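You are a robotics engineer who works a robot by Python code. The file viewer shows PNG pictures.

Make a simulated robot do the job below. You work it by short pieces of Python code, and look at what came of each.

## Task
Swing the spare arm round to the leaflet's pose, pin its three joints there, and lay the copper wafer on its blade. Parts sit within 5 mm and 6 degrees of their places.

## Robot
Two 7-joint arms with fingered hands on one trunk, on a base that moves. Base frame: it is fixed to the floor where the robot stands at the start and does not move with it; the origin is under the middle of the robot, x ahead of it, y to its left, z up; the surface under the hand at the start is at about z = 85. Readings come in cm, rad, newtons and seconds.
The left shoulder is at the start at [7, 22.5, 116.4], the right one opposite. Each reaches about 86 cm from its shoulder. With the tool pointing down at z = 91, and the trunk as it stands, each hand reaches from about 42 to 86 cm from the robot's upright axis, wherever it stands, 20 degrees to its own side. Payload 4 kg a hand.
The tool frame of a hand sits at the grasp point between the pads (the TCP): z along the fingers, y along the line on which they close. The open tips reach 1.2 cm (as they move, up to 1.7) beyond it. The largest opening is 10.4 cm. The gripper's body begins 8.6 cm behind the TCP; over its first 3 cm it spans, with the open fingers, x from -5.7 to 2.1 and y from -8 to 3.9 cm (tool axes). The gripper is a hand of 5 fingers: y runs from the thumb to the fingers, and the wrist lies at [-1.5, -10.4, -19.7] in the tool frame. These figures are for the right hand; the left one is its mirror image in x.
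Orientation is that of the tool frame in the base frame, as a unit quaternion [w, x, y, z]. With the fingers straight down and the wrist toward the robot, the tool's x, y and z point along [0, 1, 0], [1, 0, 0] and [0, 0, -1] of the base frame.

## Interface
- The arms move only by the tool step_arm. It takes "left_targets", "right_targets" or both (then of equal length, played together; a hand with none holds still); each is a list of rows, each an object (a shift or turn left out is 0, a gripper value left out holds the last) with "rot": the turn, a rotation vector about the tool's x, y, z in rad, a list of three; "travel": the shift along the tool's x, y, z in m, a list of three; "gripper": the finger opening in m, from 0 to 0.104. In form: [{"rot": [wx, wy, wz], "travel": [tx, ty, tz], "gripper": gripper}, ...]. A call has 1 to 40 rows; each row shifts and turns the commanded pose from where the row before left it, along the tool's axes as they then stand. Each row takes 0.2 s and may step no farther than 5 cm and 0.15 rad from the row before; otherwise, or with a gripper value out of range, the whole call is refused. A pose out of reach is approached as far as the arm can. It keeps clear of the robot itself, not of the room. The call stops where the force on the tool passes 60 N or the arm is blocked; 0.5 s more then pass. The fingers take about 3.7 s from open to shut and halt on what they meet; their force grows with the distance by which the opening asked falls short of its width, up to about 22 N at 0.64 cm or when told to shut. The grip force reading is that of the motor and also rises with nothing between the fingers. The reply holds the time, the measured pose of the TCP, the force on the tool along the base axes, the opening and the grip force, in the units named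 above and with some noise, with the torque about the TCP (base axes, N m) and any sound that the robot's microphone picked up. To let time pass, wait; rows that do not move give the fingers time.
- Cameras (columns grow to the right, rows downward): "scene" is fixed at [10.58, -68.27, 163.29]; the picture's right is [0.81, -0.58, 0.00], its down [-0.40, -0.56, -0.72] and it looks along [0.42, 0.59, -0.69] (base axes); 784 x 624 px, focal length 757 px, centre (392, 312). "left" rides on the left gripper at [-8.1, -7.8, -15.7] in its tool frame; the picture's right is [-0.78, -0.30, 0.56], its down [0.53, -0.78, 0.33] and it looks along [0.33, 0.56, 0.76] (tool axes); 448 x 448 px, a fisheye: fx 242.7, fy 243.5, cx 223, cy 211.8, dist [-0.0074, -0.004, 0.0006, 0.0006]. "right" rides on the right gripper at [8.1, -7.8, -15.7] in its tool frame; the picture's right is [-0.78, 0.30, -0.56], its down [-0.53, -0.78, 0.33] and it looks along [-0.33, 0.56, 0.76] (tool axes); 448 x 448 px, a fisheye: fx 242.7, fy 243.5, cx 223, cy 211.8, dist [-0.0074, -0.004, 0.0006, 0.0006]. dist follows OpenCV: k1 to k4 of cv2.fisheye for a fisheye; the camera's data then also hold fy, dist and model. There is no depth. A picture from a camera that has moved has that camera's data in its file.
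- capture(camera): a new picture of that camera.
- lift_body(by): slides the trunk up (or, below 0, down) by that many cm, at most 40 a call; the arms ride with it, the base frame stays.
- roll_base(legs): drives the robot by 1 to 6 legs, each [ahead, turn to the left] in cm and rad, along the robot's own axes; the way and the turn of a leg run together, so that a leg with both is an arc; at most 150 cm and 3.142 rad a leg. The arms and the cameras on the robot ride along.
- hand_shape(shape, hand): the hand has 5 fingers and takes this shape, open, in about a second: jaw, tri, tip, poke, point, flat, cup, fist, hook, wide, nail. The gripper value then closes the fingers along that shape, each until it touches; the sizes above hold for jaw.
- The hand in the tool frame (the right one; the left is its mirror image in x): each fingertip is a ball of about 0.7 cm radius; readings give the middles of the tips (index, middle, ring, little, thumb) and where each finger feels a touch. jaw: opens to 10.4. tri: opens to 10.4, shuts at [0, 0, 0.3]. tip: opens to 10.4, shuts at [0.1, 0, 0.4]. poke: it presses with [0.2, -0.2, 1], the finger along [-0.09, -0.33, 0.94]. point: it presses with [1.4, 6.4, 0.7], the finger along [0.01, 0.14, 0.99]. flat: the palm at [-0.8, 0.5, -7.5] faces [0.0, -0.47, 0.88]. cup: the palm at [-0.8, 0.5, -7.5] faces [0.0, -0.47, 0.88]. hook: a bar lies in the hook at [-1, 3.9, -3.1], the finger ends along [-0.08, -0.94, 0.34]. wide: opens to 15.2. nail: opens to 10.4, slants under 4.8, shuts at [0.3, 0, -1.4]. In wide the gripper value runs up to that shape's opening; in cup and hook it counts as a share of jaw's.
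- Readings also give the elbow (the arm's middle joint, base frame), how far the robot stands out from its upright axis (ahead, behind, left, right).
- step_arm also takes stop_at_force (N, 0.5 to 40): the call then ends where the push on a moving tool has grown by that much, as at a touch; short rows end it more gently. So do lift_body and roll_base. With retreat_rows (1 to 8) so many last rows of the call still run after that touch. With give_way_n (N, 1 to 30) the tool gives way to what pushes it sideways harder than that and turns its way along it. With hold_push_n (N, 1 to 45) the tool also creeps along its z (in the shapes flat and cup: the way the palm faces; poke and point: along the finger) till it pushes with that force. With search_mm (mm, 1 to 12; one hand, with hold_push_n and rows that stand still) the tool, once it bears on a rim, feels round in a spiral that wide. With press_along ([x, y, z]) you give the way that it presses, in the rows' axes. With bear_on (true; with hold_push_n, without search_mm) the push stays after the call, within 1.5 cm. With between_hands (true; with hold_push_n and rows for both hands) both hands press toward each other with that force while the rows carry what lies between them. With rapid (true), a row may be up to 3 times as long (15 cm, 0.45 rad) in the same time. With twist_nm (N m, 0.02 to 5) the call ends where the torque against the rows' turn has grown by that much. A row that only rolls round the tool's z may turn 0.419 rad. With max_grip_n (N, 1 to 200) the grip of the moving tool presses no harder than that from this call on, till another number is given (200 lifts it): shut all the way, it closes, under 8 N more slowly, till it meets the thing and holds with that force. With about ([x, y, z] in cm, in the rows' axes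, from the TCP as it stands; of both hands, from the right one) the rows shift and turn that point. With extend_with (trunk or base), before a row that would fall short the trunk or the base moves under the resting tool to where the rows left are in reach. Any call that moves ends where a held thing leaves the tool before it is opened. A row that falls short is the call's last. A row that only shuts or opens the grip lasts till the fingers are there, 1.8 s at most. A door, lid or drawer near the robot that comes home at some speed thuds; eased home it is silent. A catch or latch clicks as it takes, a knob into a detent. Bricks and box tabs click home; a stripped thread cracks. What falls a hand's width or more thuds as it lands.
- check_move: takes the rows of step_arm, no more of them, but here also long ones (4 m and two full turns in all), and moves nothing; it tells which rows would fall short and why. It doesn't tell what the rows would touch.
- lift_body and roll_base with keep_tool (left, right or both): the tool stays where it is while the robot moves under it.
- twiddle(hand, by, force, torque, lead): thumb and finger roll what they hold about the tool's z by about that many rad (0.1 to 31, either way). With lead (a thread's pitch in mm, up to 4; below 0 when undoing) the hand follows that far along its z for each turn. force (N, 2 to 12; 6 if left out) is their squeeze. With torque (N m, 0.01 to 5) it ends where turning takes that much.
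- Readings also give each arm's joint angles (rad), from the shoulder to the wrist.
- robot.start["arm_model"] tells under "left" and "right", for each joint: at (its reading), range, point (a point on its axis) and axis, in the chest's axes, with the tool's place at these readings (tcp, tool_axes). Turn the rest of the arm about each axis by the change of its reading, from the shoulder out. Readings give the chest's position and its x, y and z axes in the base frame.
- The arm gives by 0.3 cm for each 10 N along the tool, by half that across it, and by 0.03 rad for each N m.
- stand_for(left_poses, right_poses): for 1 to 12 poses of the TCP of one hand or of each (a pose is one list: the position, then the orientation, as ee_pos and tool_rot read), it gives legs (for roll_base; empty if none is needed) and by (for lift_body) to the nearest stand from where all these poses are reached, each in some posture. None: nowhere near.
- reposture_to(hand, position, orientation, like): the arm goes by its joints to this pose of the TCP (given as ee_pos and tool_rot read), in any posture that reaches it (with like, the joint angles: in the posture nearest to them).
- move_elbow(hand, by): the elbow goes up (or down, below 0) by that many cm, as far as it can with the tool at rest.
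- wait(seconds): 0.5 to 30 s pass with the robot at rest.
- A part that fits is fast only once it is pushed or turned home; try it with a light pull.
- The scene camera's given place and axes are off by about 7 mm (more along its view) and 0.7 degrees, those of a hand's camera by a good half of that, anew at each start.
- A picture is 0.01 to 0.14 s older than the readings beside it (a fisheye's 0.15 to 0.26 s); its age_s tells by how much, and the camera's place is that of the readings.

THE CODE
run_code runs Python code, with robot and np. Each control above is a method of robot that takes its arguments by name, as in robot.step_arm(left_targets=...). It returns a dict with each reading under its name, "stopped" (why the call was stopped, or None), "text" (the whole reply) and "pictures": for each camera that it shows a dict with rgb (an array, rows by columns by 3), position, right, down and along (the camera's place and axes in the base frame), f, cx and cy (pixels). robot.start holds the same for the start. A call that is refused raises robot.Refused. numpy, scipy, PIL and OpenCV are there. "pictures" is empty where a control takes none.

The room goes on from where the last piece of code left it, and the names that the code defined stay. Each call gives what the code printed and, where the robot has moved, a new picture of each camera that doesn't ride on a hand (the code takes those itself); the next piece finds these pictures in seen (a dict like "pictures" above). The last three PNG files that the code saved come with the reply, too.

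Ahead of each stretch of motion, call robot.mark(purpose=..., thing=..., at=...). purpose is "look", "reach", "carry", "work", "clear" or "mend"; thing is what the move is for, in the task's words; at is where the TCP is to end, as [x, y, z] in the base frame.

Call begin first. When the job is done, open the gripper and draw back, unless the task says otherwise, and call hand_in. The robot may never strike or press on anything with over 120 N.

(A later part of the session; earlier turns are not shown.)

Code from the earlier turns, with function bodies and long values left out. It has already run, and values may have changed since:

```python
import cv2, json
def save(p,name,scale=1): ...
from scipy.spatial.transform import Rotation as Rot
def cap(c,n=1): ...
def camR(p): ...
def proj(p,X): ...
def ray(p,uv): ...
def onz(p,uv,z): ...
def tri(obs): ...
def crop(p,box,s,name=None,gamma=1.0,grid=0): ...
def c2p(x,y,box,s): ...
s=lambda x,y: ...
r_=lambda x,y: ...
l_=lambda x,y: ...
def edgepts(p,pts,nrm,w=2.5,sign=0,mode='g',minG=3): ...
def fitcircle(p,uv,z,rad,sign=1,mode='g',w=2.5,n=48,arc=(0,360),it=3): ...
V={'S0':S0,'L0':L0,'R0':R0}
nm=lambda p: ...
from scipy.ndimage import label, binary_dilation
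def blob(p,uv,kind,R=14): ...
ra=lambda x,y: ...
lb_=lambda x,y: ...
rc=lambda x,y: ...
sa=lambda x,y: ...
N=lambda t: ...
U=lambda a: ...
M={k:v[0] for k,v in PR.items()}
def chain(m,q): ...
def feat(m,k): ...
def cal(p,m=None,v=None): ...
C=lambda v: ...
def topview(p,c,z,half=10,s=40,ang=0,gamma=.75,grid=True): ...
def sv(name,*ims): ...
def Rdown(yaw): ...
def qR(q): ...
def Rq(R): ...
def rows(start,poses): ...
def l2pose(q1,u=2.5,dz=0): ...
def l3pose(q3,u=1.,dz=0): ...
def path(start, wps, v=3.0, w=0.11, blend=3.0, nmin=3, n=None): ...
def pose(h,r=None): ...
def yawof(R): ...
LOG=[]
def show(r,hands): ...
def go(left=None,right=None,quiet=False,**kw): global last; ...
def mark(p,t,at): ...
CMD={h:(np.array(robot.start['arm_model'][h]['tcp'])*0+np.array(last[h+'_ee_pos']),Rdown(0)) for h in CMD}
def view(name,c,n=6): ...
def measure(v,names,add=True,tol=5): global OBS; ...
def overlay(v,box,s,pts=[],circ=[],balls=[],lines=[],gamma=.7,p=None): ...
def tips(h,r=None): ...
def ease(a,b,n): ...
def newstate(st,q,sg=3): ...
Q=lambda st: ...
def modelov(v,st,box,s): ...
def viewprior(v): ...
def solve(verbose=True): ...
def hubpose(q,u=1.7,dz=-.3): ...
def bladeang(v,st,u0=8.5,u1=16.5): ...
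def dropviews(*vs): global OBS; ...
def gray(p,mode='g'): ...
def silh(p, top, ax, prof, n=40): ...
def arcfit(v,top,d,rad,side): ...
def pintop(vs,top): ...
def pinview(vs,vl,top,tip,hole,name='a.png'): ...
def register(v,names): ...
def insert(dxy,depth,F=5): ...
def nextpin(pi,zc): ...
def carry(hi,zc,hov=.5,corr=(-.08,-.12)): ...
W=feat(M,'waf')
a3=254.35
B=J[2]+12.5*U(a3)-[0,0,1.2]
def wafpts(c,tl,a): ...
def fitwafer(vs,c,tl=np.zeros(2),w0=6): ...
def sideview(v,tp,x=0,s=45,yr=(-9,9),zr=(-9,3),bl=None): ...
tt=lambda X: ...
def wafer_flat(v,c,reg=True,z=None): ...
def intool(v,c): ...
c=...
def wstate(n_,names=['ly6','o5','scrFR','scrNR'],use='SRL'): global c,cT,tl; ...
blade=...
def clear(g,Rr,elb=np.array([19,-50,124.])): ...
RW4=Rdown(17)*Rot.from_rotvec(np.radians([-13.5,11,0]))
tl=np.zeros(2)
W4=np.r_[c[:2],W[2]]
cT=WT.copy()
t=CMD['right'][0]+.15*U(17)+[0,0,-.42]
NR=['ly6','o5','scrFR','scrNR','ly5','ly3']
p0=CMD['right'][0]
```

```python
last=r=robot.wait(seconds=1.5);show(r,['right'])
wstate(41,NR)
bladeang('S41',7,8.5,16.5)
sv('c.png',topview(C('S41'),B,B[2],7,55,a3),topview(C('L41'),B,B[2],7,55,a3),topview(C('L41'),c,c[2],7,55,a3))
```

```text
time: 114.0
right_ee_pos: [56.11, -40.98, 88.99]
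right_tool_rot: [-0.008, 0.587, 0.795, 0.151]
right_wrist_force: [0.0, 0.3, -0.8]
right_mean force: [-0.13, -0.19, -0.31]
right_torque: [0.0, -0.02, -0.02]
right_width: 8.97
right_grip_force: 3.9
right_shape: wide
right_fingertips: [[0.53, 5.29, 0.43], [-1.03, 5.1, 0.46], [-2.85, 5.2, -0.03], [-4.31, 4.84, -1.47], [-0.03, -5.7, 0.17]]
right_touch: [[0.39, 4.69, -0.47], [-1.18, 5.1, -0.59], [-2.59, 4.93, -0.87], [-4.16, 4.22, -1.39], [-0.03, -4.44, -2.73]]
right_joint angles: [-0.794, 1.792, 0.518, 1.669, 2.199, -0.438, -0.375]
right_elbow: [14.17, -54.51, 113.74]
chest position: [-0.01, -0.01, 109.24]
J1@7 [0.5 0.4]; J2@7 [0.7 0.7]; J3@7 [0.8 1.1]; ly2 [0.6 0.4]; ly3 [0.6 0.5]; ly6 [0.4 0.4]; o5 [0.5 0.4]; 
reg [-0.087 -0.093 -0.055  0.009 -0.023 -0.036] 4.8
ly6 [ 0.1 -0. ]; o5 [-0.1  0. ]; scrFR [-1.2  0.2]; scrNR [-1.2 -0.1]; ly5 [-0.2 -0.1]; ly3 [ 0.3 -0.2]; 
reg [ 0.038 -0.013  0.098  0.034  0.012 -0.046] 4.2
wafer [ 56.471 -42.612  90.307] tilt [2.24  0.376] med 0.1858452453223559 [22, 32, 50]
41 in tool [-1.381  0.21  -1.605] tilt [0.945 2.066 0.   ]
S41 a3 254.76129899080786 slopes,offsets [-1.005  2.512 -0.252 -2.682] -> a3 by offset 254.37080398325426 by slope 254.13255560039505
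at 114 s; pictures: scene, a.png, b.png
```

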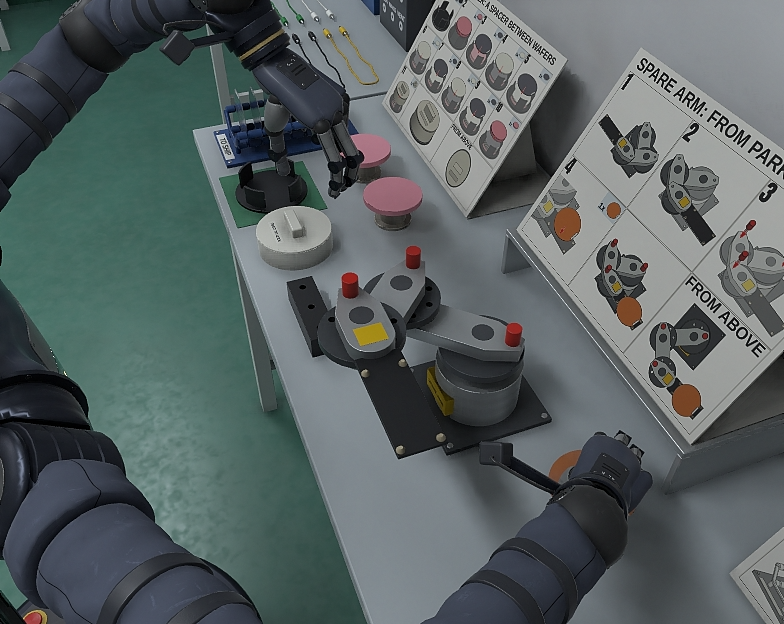

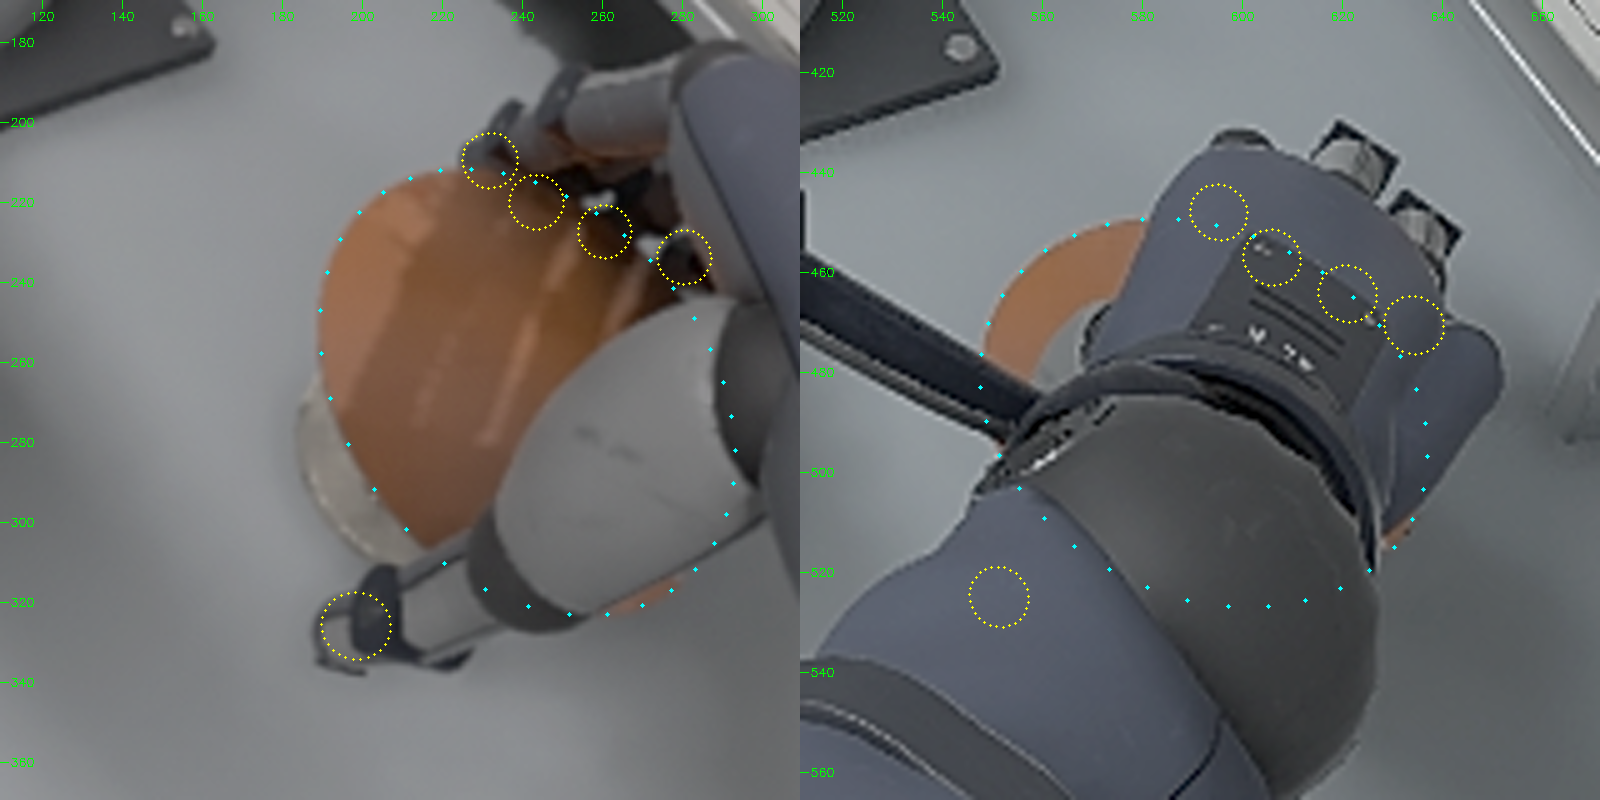

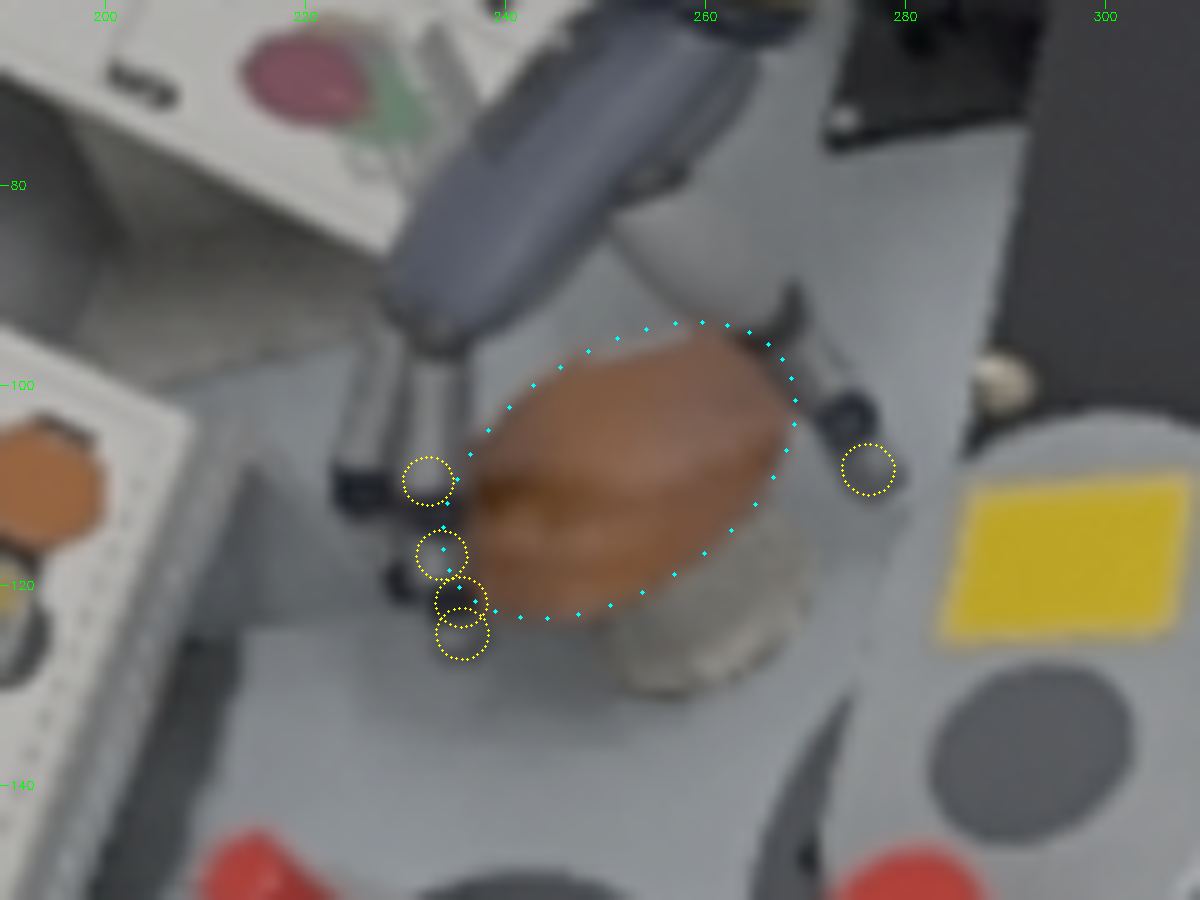

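```python
def flatdir(v,c,tl,a0=257):
    p=C(v);R=Rot.from_rotvec([tl[0],tl[1],0]);uu,ww=np.meshgrid(np.arange(3.6,5.3,.03),np.arange(-2.6,2.6,.03))
    X=c+(uu[...,None]*U(a0)+ww[...,None]*U(a0+90))@R.as_matrix().T;q=proj(p,X).astype(np.float32)
    im=cv2.remap(p['rgb'].astype(np.float32),q[...,0],q[...,1],cv2.INTER_CUBIC);b=im.min(2);m=b>np.percentile(b,81)
    lb,n=label(m);m=lb==np.argmax(np.bincount(lb.ravel())[1:])+1
    u,w=uu[m],ww[m];sl=np.polyfit(w,u,1)[0]
    print(v,'flat by centroid',round(a0+np.degrees(np.arctan2(w.mean(),u.mean())),1),'by slope',round(a0-np.degrees(sl),1),'r',round(np.hypot(u.mean(),w.mean()),2),'len',round(np.ptp(w),2))
flatdir('S0',W,[0,0]);flatdir('S36',np.array([56.358,-42.911,89.511]),[0,0])
sv('a.png',topview(C('S41'),B,B[2],7,40,a3),topview(C('L41'),B,B[2],7,40,a3),topview(C('L20'),B,B[2],7,40,a3))
sv('b.png',topview(C('L37'),W4,W4[2],7,40,a3),topview(C('L41'),c,c[2],7,40,a3))
p0=CMD['right'][0];cC=RW4.inv().apply(c-p0)
RB=Rot.from_euler('z',-6,degrees=True)*Rot.from_rotvec([-tl[0],-tl[1],0])*RW4
gb=B-RB.apply(cC)
cp=path(CMD['right'],[(p0+[.6,-.6,6],RW4),(np.array([p0[0],p0[1]-.6,gb[2]+6.5]),RW4),(gb+[0,0,6.5],RB),(gb+[0,0,1.6],RB)],v=1.9,blend=3.5)
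print(len(cp),np.min([clear(*q[:2]) for q in cp],0))
ft=np.array(last['right_fingertips']);print('tips to blade',np.min([np.linalg.norm((q[0]+q[1].apply(ft))[:,None]-blade[None],axis=2).min(1) for q in cp+[(gb,RB)]],0))
print(robot.check_move(right_targets=rows(CMD['right'],cp+[(gb-[0,0,.5],RB)]))['text'])
```

```text
S0 flat by centroid 255.0 by slope 255.0 r 4.41 len 3.03
S36 flat by centroid 259.5 by slope 259.0 r 4.4 len 3.0
27 [ 2.7  3.7 11.   9.3 10.1]
tips to blade [1.359 1.911 2.777 2.974 2.729]
every row is in reach
right fingertips at the last pose, as now bent (base frame): [[43.9, -26.5, 103.3], [44.1, -28.2, 103.0], [44.5, -29.9, 103.2], [44.1, -31.7, 104.3], [33.4, -29.0, 100.9]]
at 114 s; pictures: scene, a.png, b.png
```

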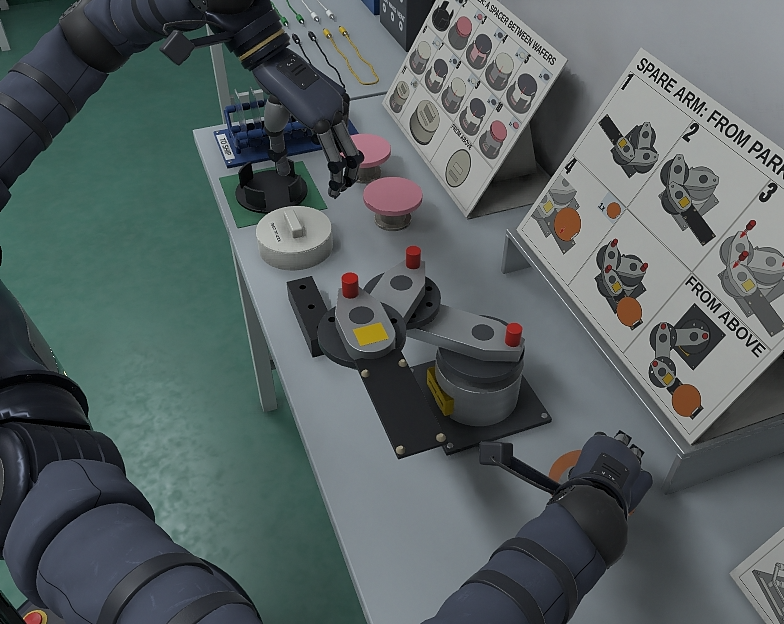

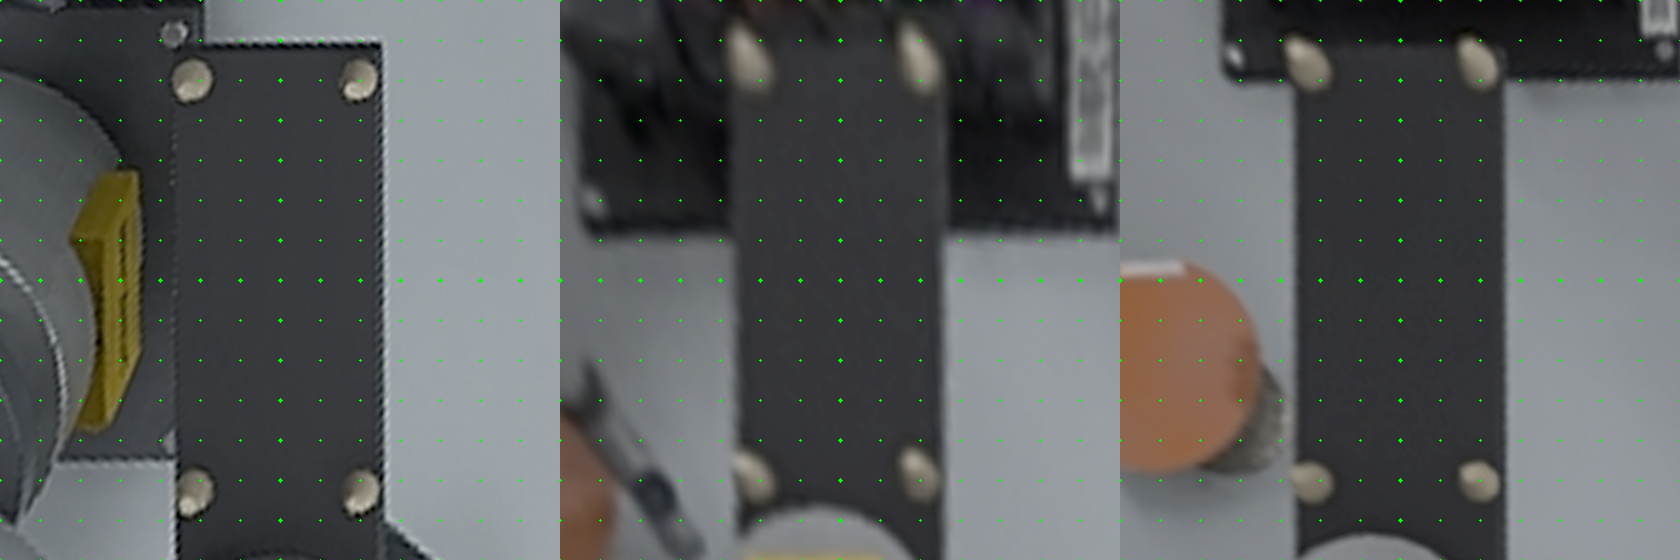

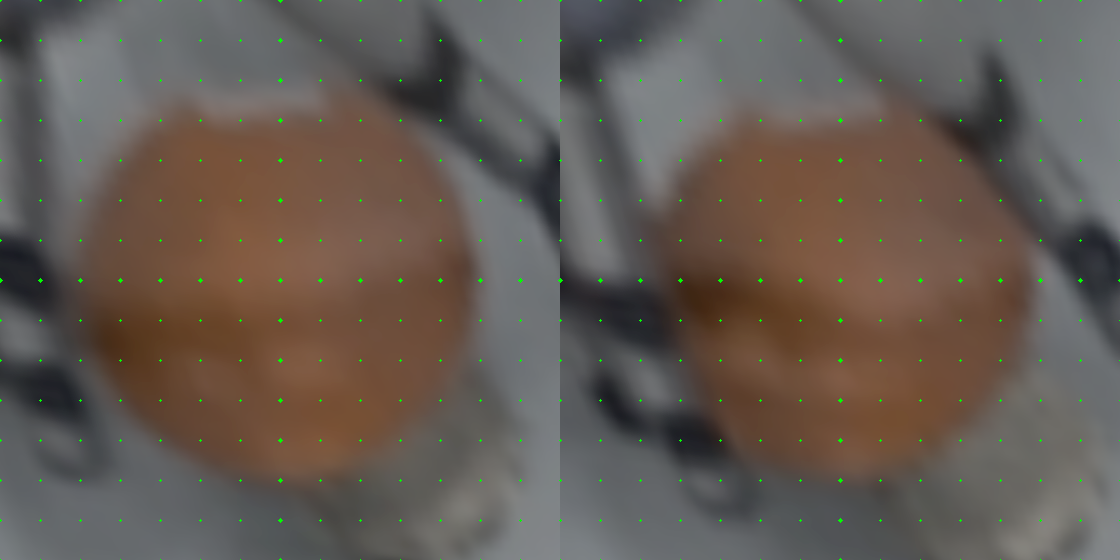

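```python
B=B-.04*U(a3)+.03*U(a3+90)+[0,0,.05]
mark('carry','copper wafer',gb)
r=go(right=cp)
NL=['J1@7','J2@7','J3@7','ly2','ly3','ly6','o5'];NRb=['J3@7','J2@7','J1@7','o1','o4','ly1','ly2','ly4']
tl=np.zeros(2);wstate(42,NRb);print('to blade',c-B)
flatdir('S42',c,tl);flatdir('L42',c,tl)
sv('c.png',topview(C('S42'),c,c[2],7,40,a3),topview(C('L42'),c,c[2],7,40,a3),topview(C('R42'),c,c[2],7,40,a3))
```

```text
time: 119.8
right_ee_pos: [38.96, -28.01, 104.49]
right_tool_rot: [0.014, 0.627, 0.767, 0.136]
right_wrist_force: [0.3, -0.1, -0.6]
right_torque: [-0.01, 0.04, -0.01]
right_width: 8.89
right_grip_force: 3.7
right_shape: wide
right_fingertips: [[0.55, 5.32, 0.33], [-1.03, 5.1, 0.46], [-2.85, 5.2, -0.03], [-4.17, 4.91, -1.48], [0.02, -5.72, 0.19]]
right_touch: [[0.4, 4.78, -0.48], [-1.08, 5.04, -0.57], [-2.73, 5.02, -0.9], -, [-0.07, -4.5, -2.67]]
right_joint angles: [0.07, 1.353, 0.585, 2.464, 1.501, -1.381, 0.71]
right_elbow: [9.4, -55.07, 103.4]
right joints allow a turn about the tool's z of: [0.175, -3.84]
chest position: [-0.01, -0.01, 109.24]
right err [-0.022  0.018  0.048] [-0.098  0.074  0.229] stopped None
J1@7 [0.5 0.4]; J2@7 [0.7 0.7]; J3@7 [0.8 1.1]; ly2 [0.6 0.4]; ly3 [0.6 0.5]; ly6 [0.4 0.4]; o5 [0.5 0.4]; 
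reg [-0.089 -0.087 -0.062  0.013 -0.023 -0.034] 5.0
J3@7 [-1.   1.1]; J2@7 [-0.4  0.9]; J1@7 [-0.3  1. ]; o1 [-0.2  0.8]; o4 [-0.2  0.8]; ly1 [-0.3  0.7]; ly2 [-0.1  0.6]; ly4 [-0.4  0.8]; 
reg [ 0.085 -0.051  0.033  0.146 -0.042  0.002] 5.7
wafer [ 39.108 -29.614 106.046] tilt [-0.67  -0.685] med 0.19276276570623607 [13, 37, 44]
42 in tool [-1.348  0.21  -1.776] tilt [-0.836 -0.469  0.   ]
to blade [0.07  0.002 1.549]
S42 flat by centroid 253.9 by slope 254.1 r 4.45 len 3.0
L42 flat by centroid 253.8 by slope 253.8 r 4.43 len 3.0
at 120 s; pictures: scene, a.png, b.png, c.png
```

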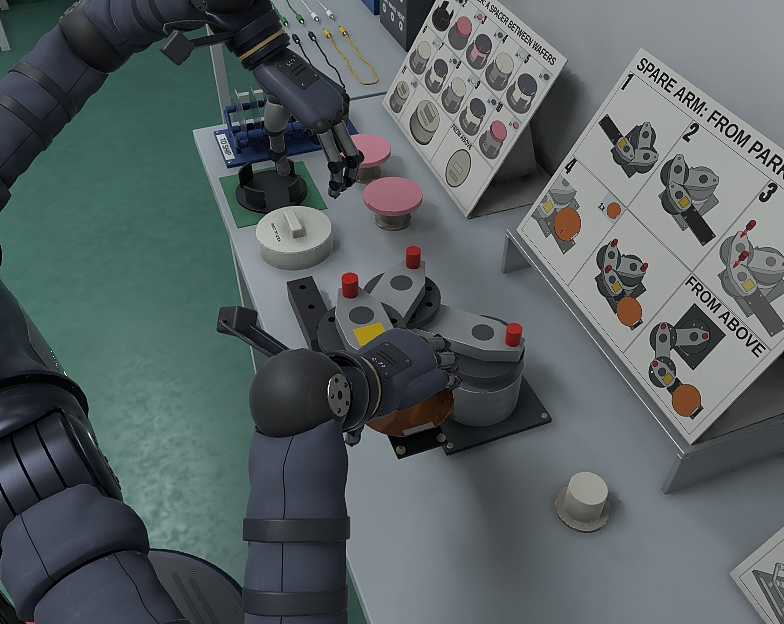

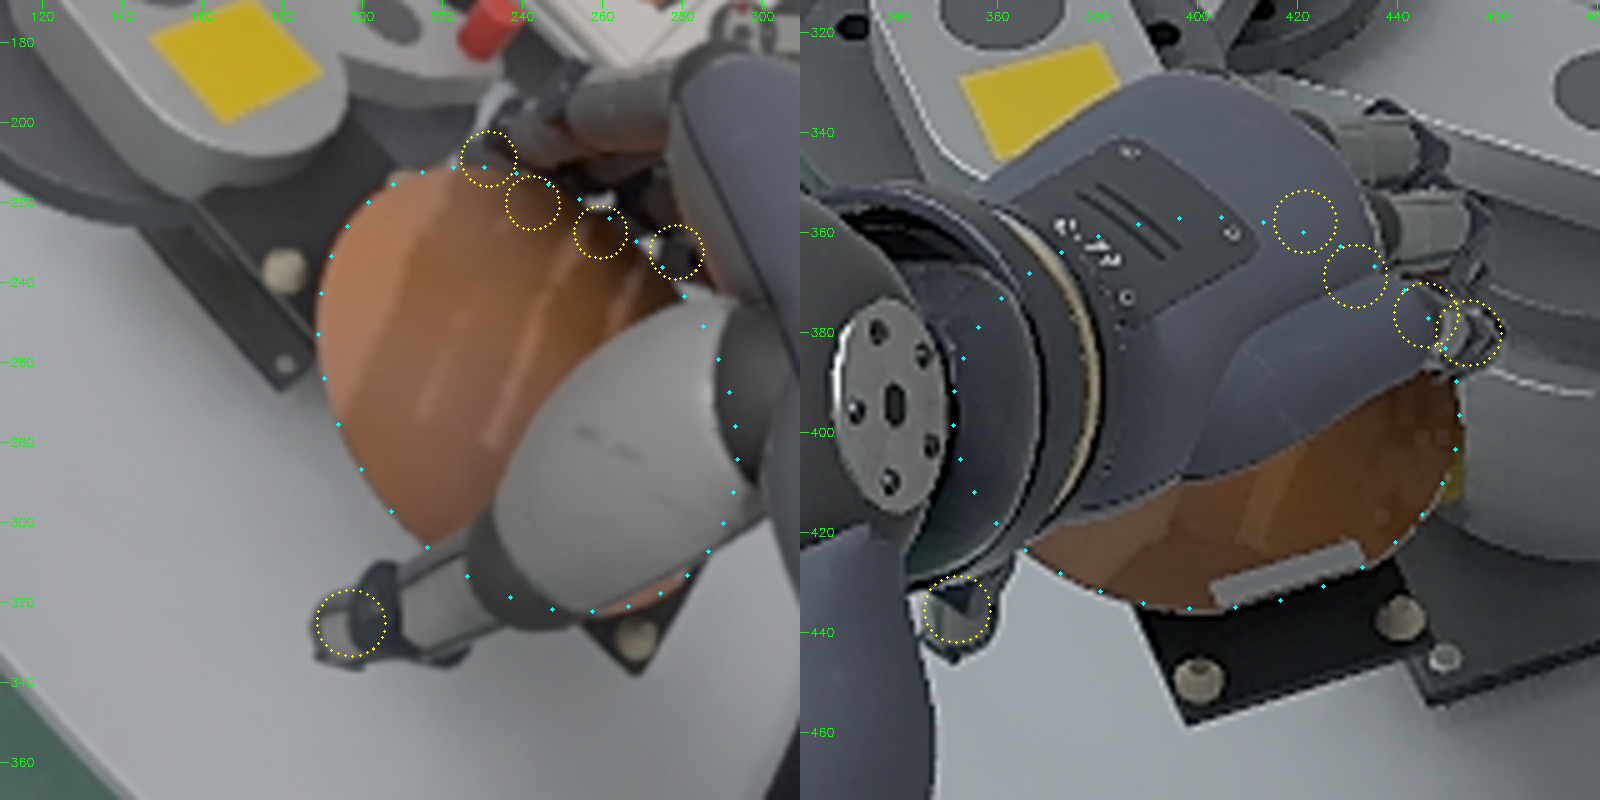

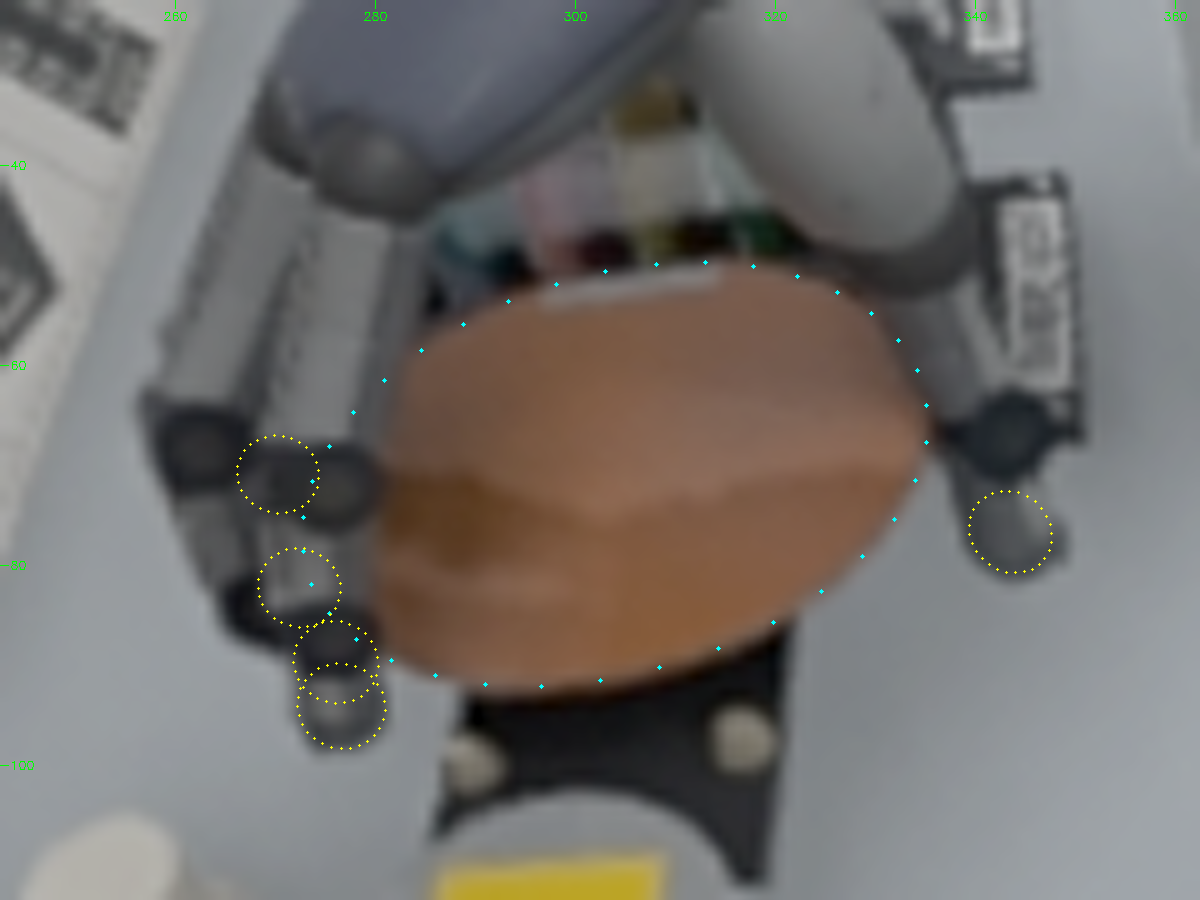

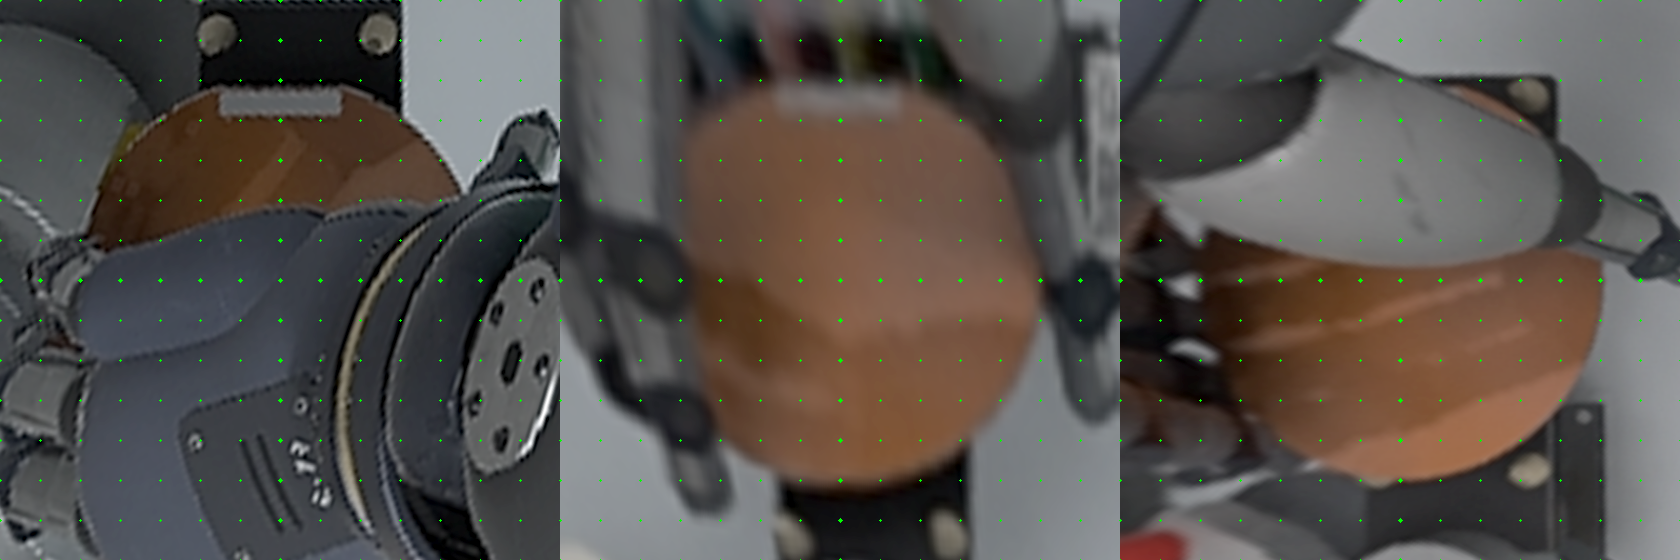

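```python
p0=CMD['right'][0];RB2=Rot.from_euler('z',.4,degrees=True)*Rot.from_rotvec([-tl[0]*.6,-tl[1]*.6,0])*RB
off=RB.apply(cT)-RB2.apply(cT)
r=go(right=[(p0+off+[-.06,0,-d],RB2) for d in (.3,.7,1.0,1.25,1.42,1.52)],stop_at_force=2.5)
wstate(43,NRb);print('to blade',c-B)
flatdir('S43',c,tl);flatdir('L43',c,tl)
sv('c.png',topview(C('S43'),B,B[2]+.1,7,40,a3),topview(C('L43'),B,B[2]+.1,7,40,a3),topview(C('R43'),B,B[2]+.1,7,40,a3))
```

```text
time: 121.8
right_ee_pos: [38.86, -28.02, 103.23]
right_tool_rot: [0.009, 0.629, 0.766, 0.134]
right_wrist_force: [-0.4, -0.3, 1.6]
right_torque: [0.0, 0.05, 0.02]
right_width: 9.71
right_grip_force: 3.4
right_shape: wide
right_fingertips: [[0.58, 5.46, 0.36], [-1.03, 5.1, 0.46], [-2.78, 5.36, -0.01], [-4.17, 4.91, -1.48], [0.11, -5.98, 0.07]]
right_touch: [[0.42, 4.76, -0.48], [-1.12, 5.22, -0.68], [-2.62, 5.02, -0.86], [-3.93, 4.46, -1.43], [0.01, -4.43, -2.69]]
right_joint angles: [0.045, 1.311, 0.579, 2.478, 1.468, -1.391, 0.698]
right_elbow: [8.89, -54.64, 101.83]
right joints allow a turn about the tool's z of: [0.0, -3.84]
chest position: [-0.03, 0.01, 109.24]
stopped in row 6 (right hand): the force on the tool changed by as much as was asked; the commanded pose now lies on the row's line, as far along as the tool got
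right err [-0.04  -0.001  0.296] [-0.297  0.274 -0.341] stopped stopped in row 6 (right hand): the force on the tool changed by as much as was asked; the commanded pose now lies on the row's line, as far along as the tool got
J1@7 [0.5 0.5]; J2@7 [0.8 0.7]; J3@7 [0.8 1. ]; ly2 [0.5 0.4]; ly3 [0.6 0.5]; ly6 [0.4 0.4]; o5 [0.5 0.4]; 
reg [-0.09  -0.089 -0.044  0.014 -0.024 -0.027] 3.7
J3@7 [ 0.9 -0.4]; J2@7 [ 1.1 -0.6]; J1@7 [ 0.6 -0. ]; o1 [0.7 0.2]; o4 [0.6 0.1]; ly1 [0.6 0.1]; ly2 [0.9 0.2]; ly4 [0.6 0.1]; 
reg [-0.053  0.028  0.008  0.027 -0.051 -0.147] 9.7
wafer [ 39.137 -29.66  104.641] tilt [-0.696 -0.568] med 0.11966689709060813 [18, 37, 38]
43 in tool [-1.423  0.287 -1.628] tilt [-0.73  -0.525  0.   ]
to blade [ 0.099 -0.045  0.144]
S43 flat by centroid 253.4 by slope 253.6 r 4.4 len 2.97
L43 flat by centroid 251.9 by slope 253.8 r 4.31 len 2.94
at 122 s; pictures: scene, a.png, b.png, c.png
```

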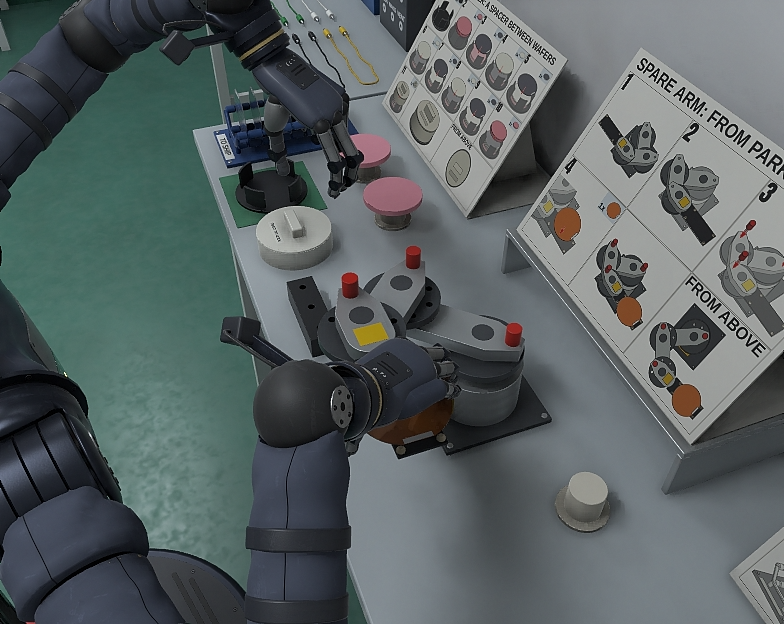

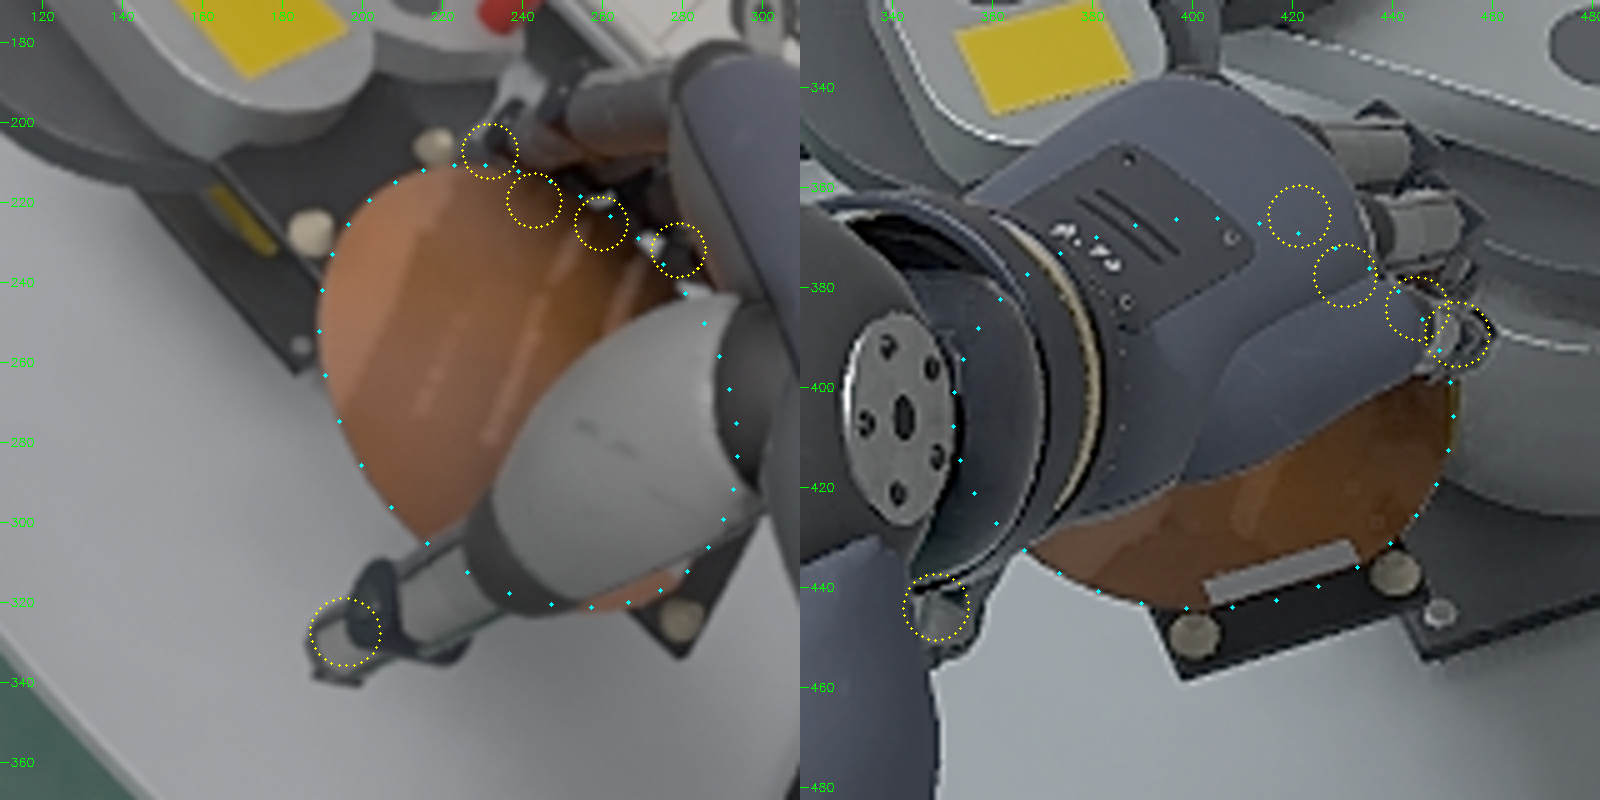

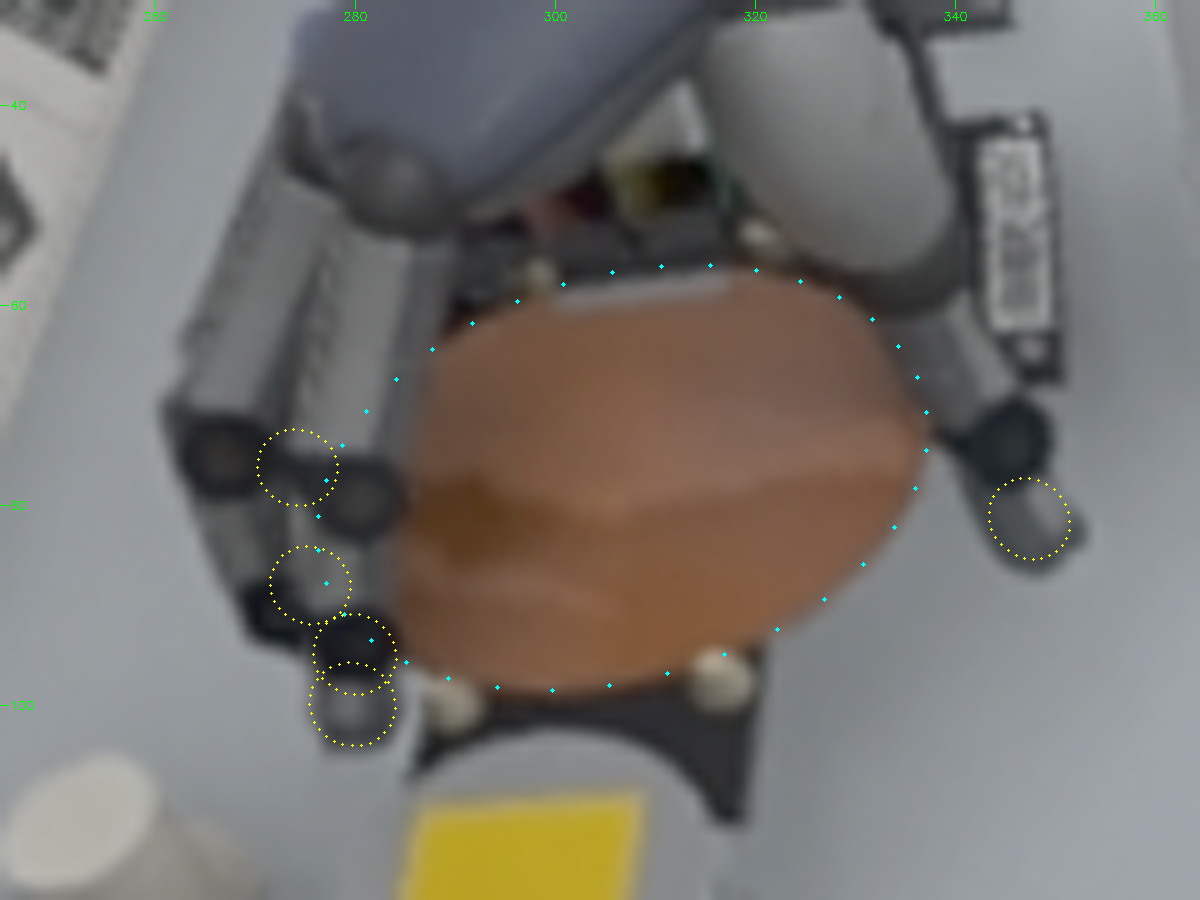

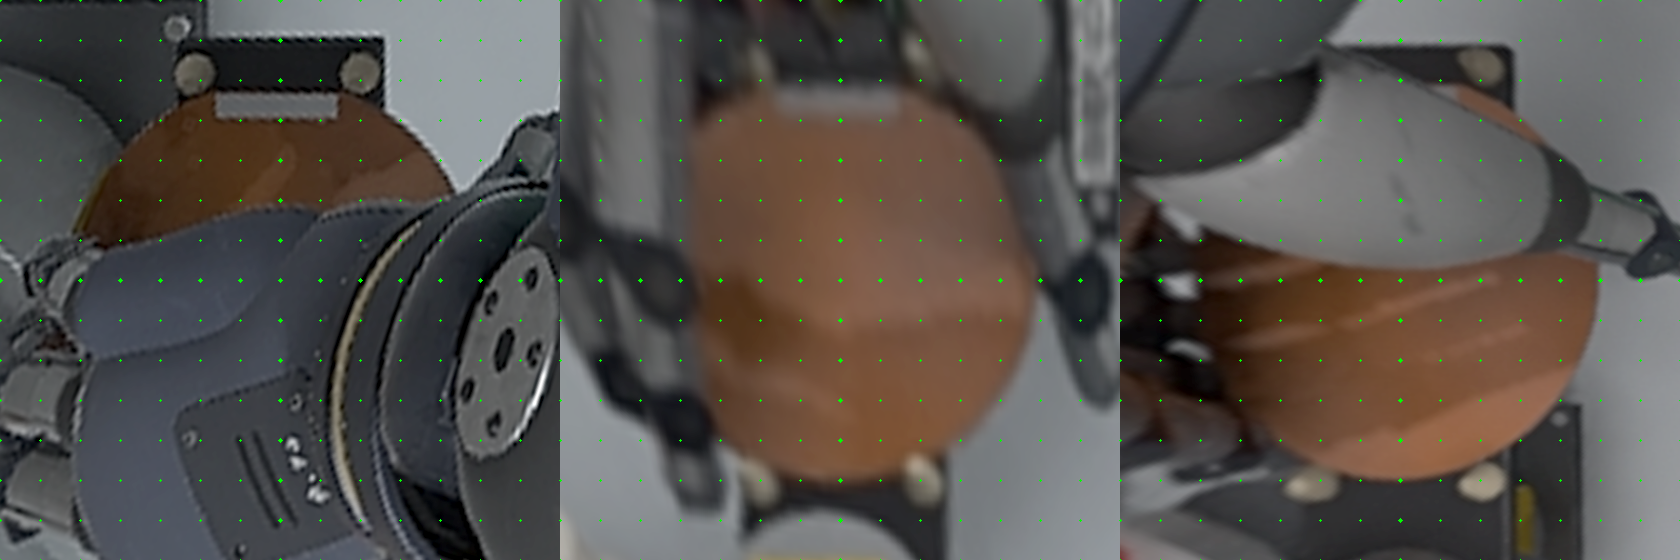

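```python
p0,R0_=CMD['right'];end=np.array([49,-46,112.])
ps=path(CMD['right'],[(p0+[0,0,8],R0_),(end,R0_)],v=2.2,blend=2.5)
print(robot.check_move(right_targets=rows(CMD['right'],ps))['text'].split('\n')[0])
mark('clear','copper wafer',end)
r=go(right=[(p0,R0_,12.8)],quiet=True);print(r['right_width'],r.get('right_touch'),r['right_wrist_force'])
assert r['right_width']>12 and not r.get('right_touch')
r=go(right=ps)
view('S44','scene');view('L44','left');view('R44','right');register('L44',NL)
c,tl=fitwafer(['S44','L44'],B+[0,0,.1]);print('to blade',c-B);flatdir('S44',c,tl)
newstate(8,Q(7));measure('S44',['J1@8','J2@8','J3@8','yel@8','d2_45@8','d2_0@8']);solve(False);print(Q(8))
hs=[feat(M,f'h{i}@8') for i in(1,2,3)]
sv('a.png',overlay('S44',(300,230,560,470),5,circ=[(h+[0,0,d],.94) for h in hs for d in(0,2.3)]+[(B+[0,0,.1],5)]))
save(V['L44'],'b.png',2);save(V['R44'],'c.png',2)
print([ln for r_ in LOG for ln in r_['text'].split('\n') if 'sound' in ln or 'heard' in ln or 'thud' in ln or 'click' in ln])
```

```text
every row is in reach
right err [-0.05  0.02 -0.04] [ 0.087 -0.087  0.089] stopped None
12.93 None [-0.5, -0.5, 0.4]
time: 126.9
right_ee_pos: [48.96, -46.06, 111.97]
right_tool_rot: [0.009, 0.629, 0.766, 0.134]
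right_wrist_force: [-0.3, -0.1, -0.8]
right_torque: [0.03, -0.03, 0.03]
right_width: 12.92
right_grip_force: 0.0
right_shape: wide
right_fingertips: [[0.61, 7.12, -0.38], [-1.11, 7.14, -0.33], [-2.78, 7.13, -0.66], [-4.27, 6.83, -2.82], [-0.01, -7.17, -0.6]]
right_joint angles: [0.065, 1.663, 0.447, 1.665, 1.887, -1.203, 0.019]
right_elbow: [8.53, -55.13, 113.37]
right joints allow a turn about the tool's z of: [2.967, -1.745]
chest position: [-0.02, -0.01, 109.24]
right err [-0.04 -0.06 -0.03] [0. 0. 0.] stopped None
J1@7 [0.5 0.4]; J2@7 [0.7 0.7]; J3@7 [0.8 1. ]; ly2 [0.6 0.4]; ly3 [0.6 0.5]; ly6 [0.5 0.4]; o5 [0.5 0.4]; 
reg [-0.086 -0.086 -0.055  0.009 -0.025 -0.042] 5.0
wafer [ 39.019 -29.679 104.647] tilt [-0.354 -0.187] med 0.116277422673523 [77, 78]
to blade [-0.019 -0.063  0.151]
S44 flat by centroid 254.0 by slope 254.0 r 4.41 len 3.0
J1@8 -; J2@8 [0. 0.]; J3@8 [ 0.1 -0. ]; yel@8 [-0.1  0.1]; d2_45@8 [-0.3 -0.1]; d2_0@8 [0.1 0.1]; 
[-44.672  89.62   44.55 ]
[]
at 127 s; pictures: scene, a.png, b.png, c.png
```

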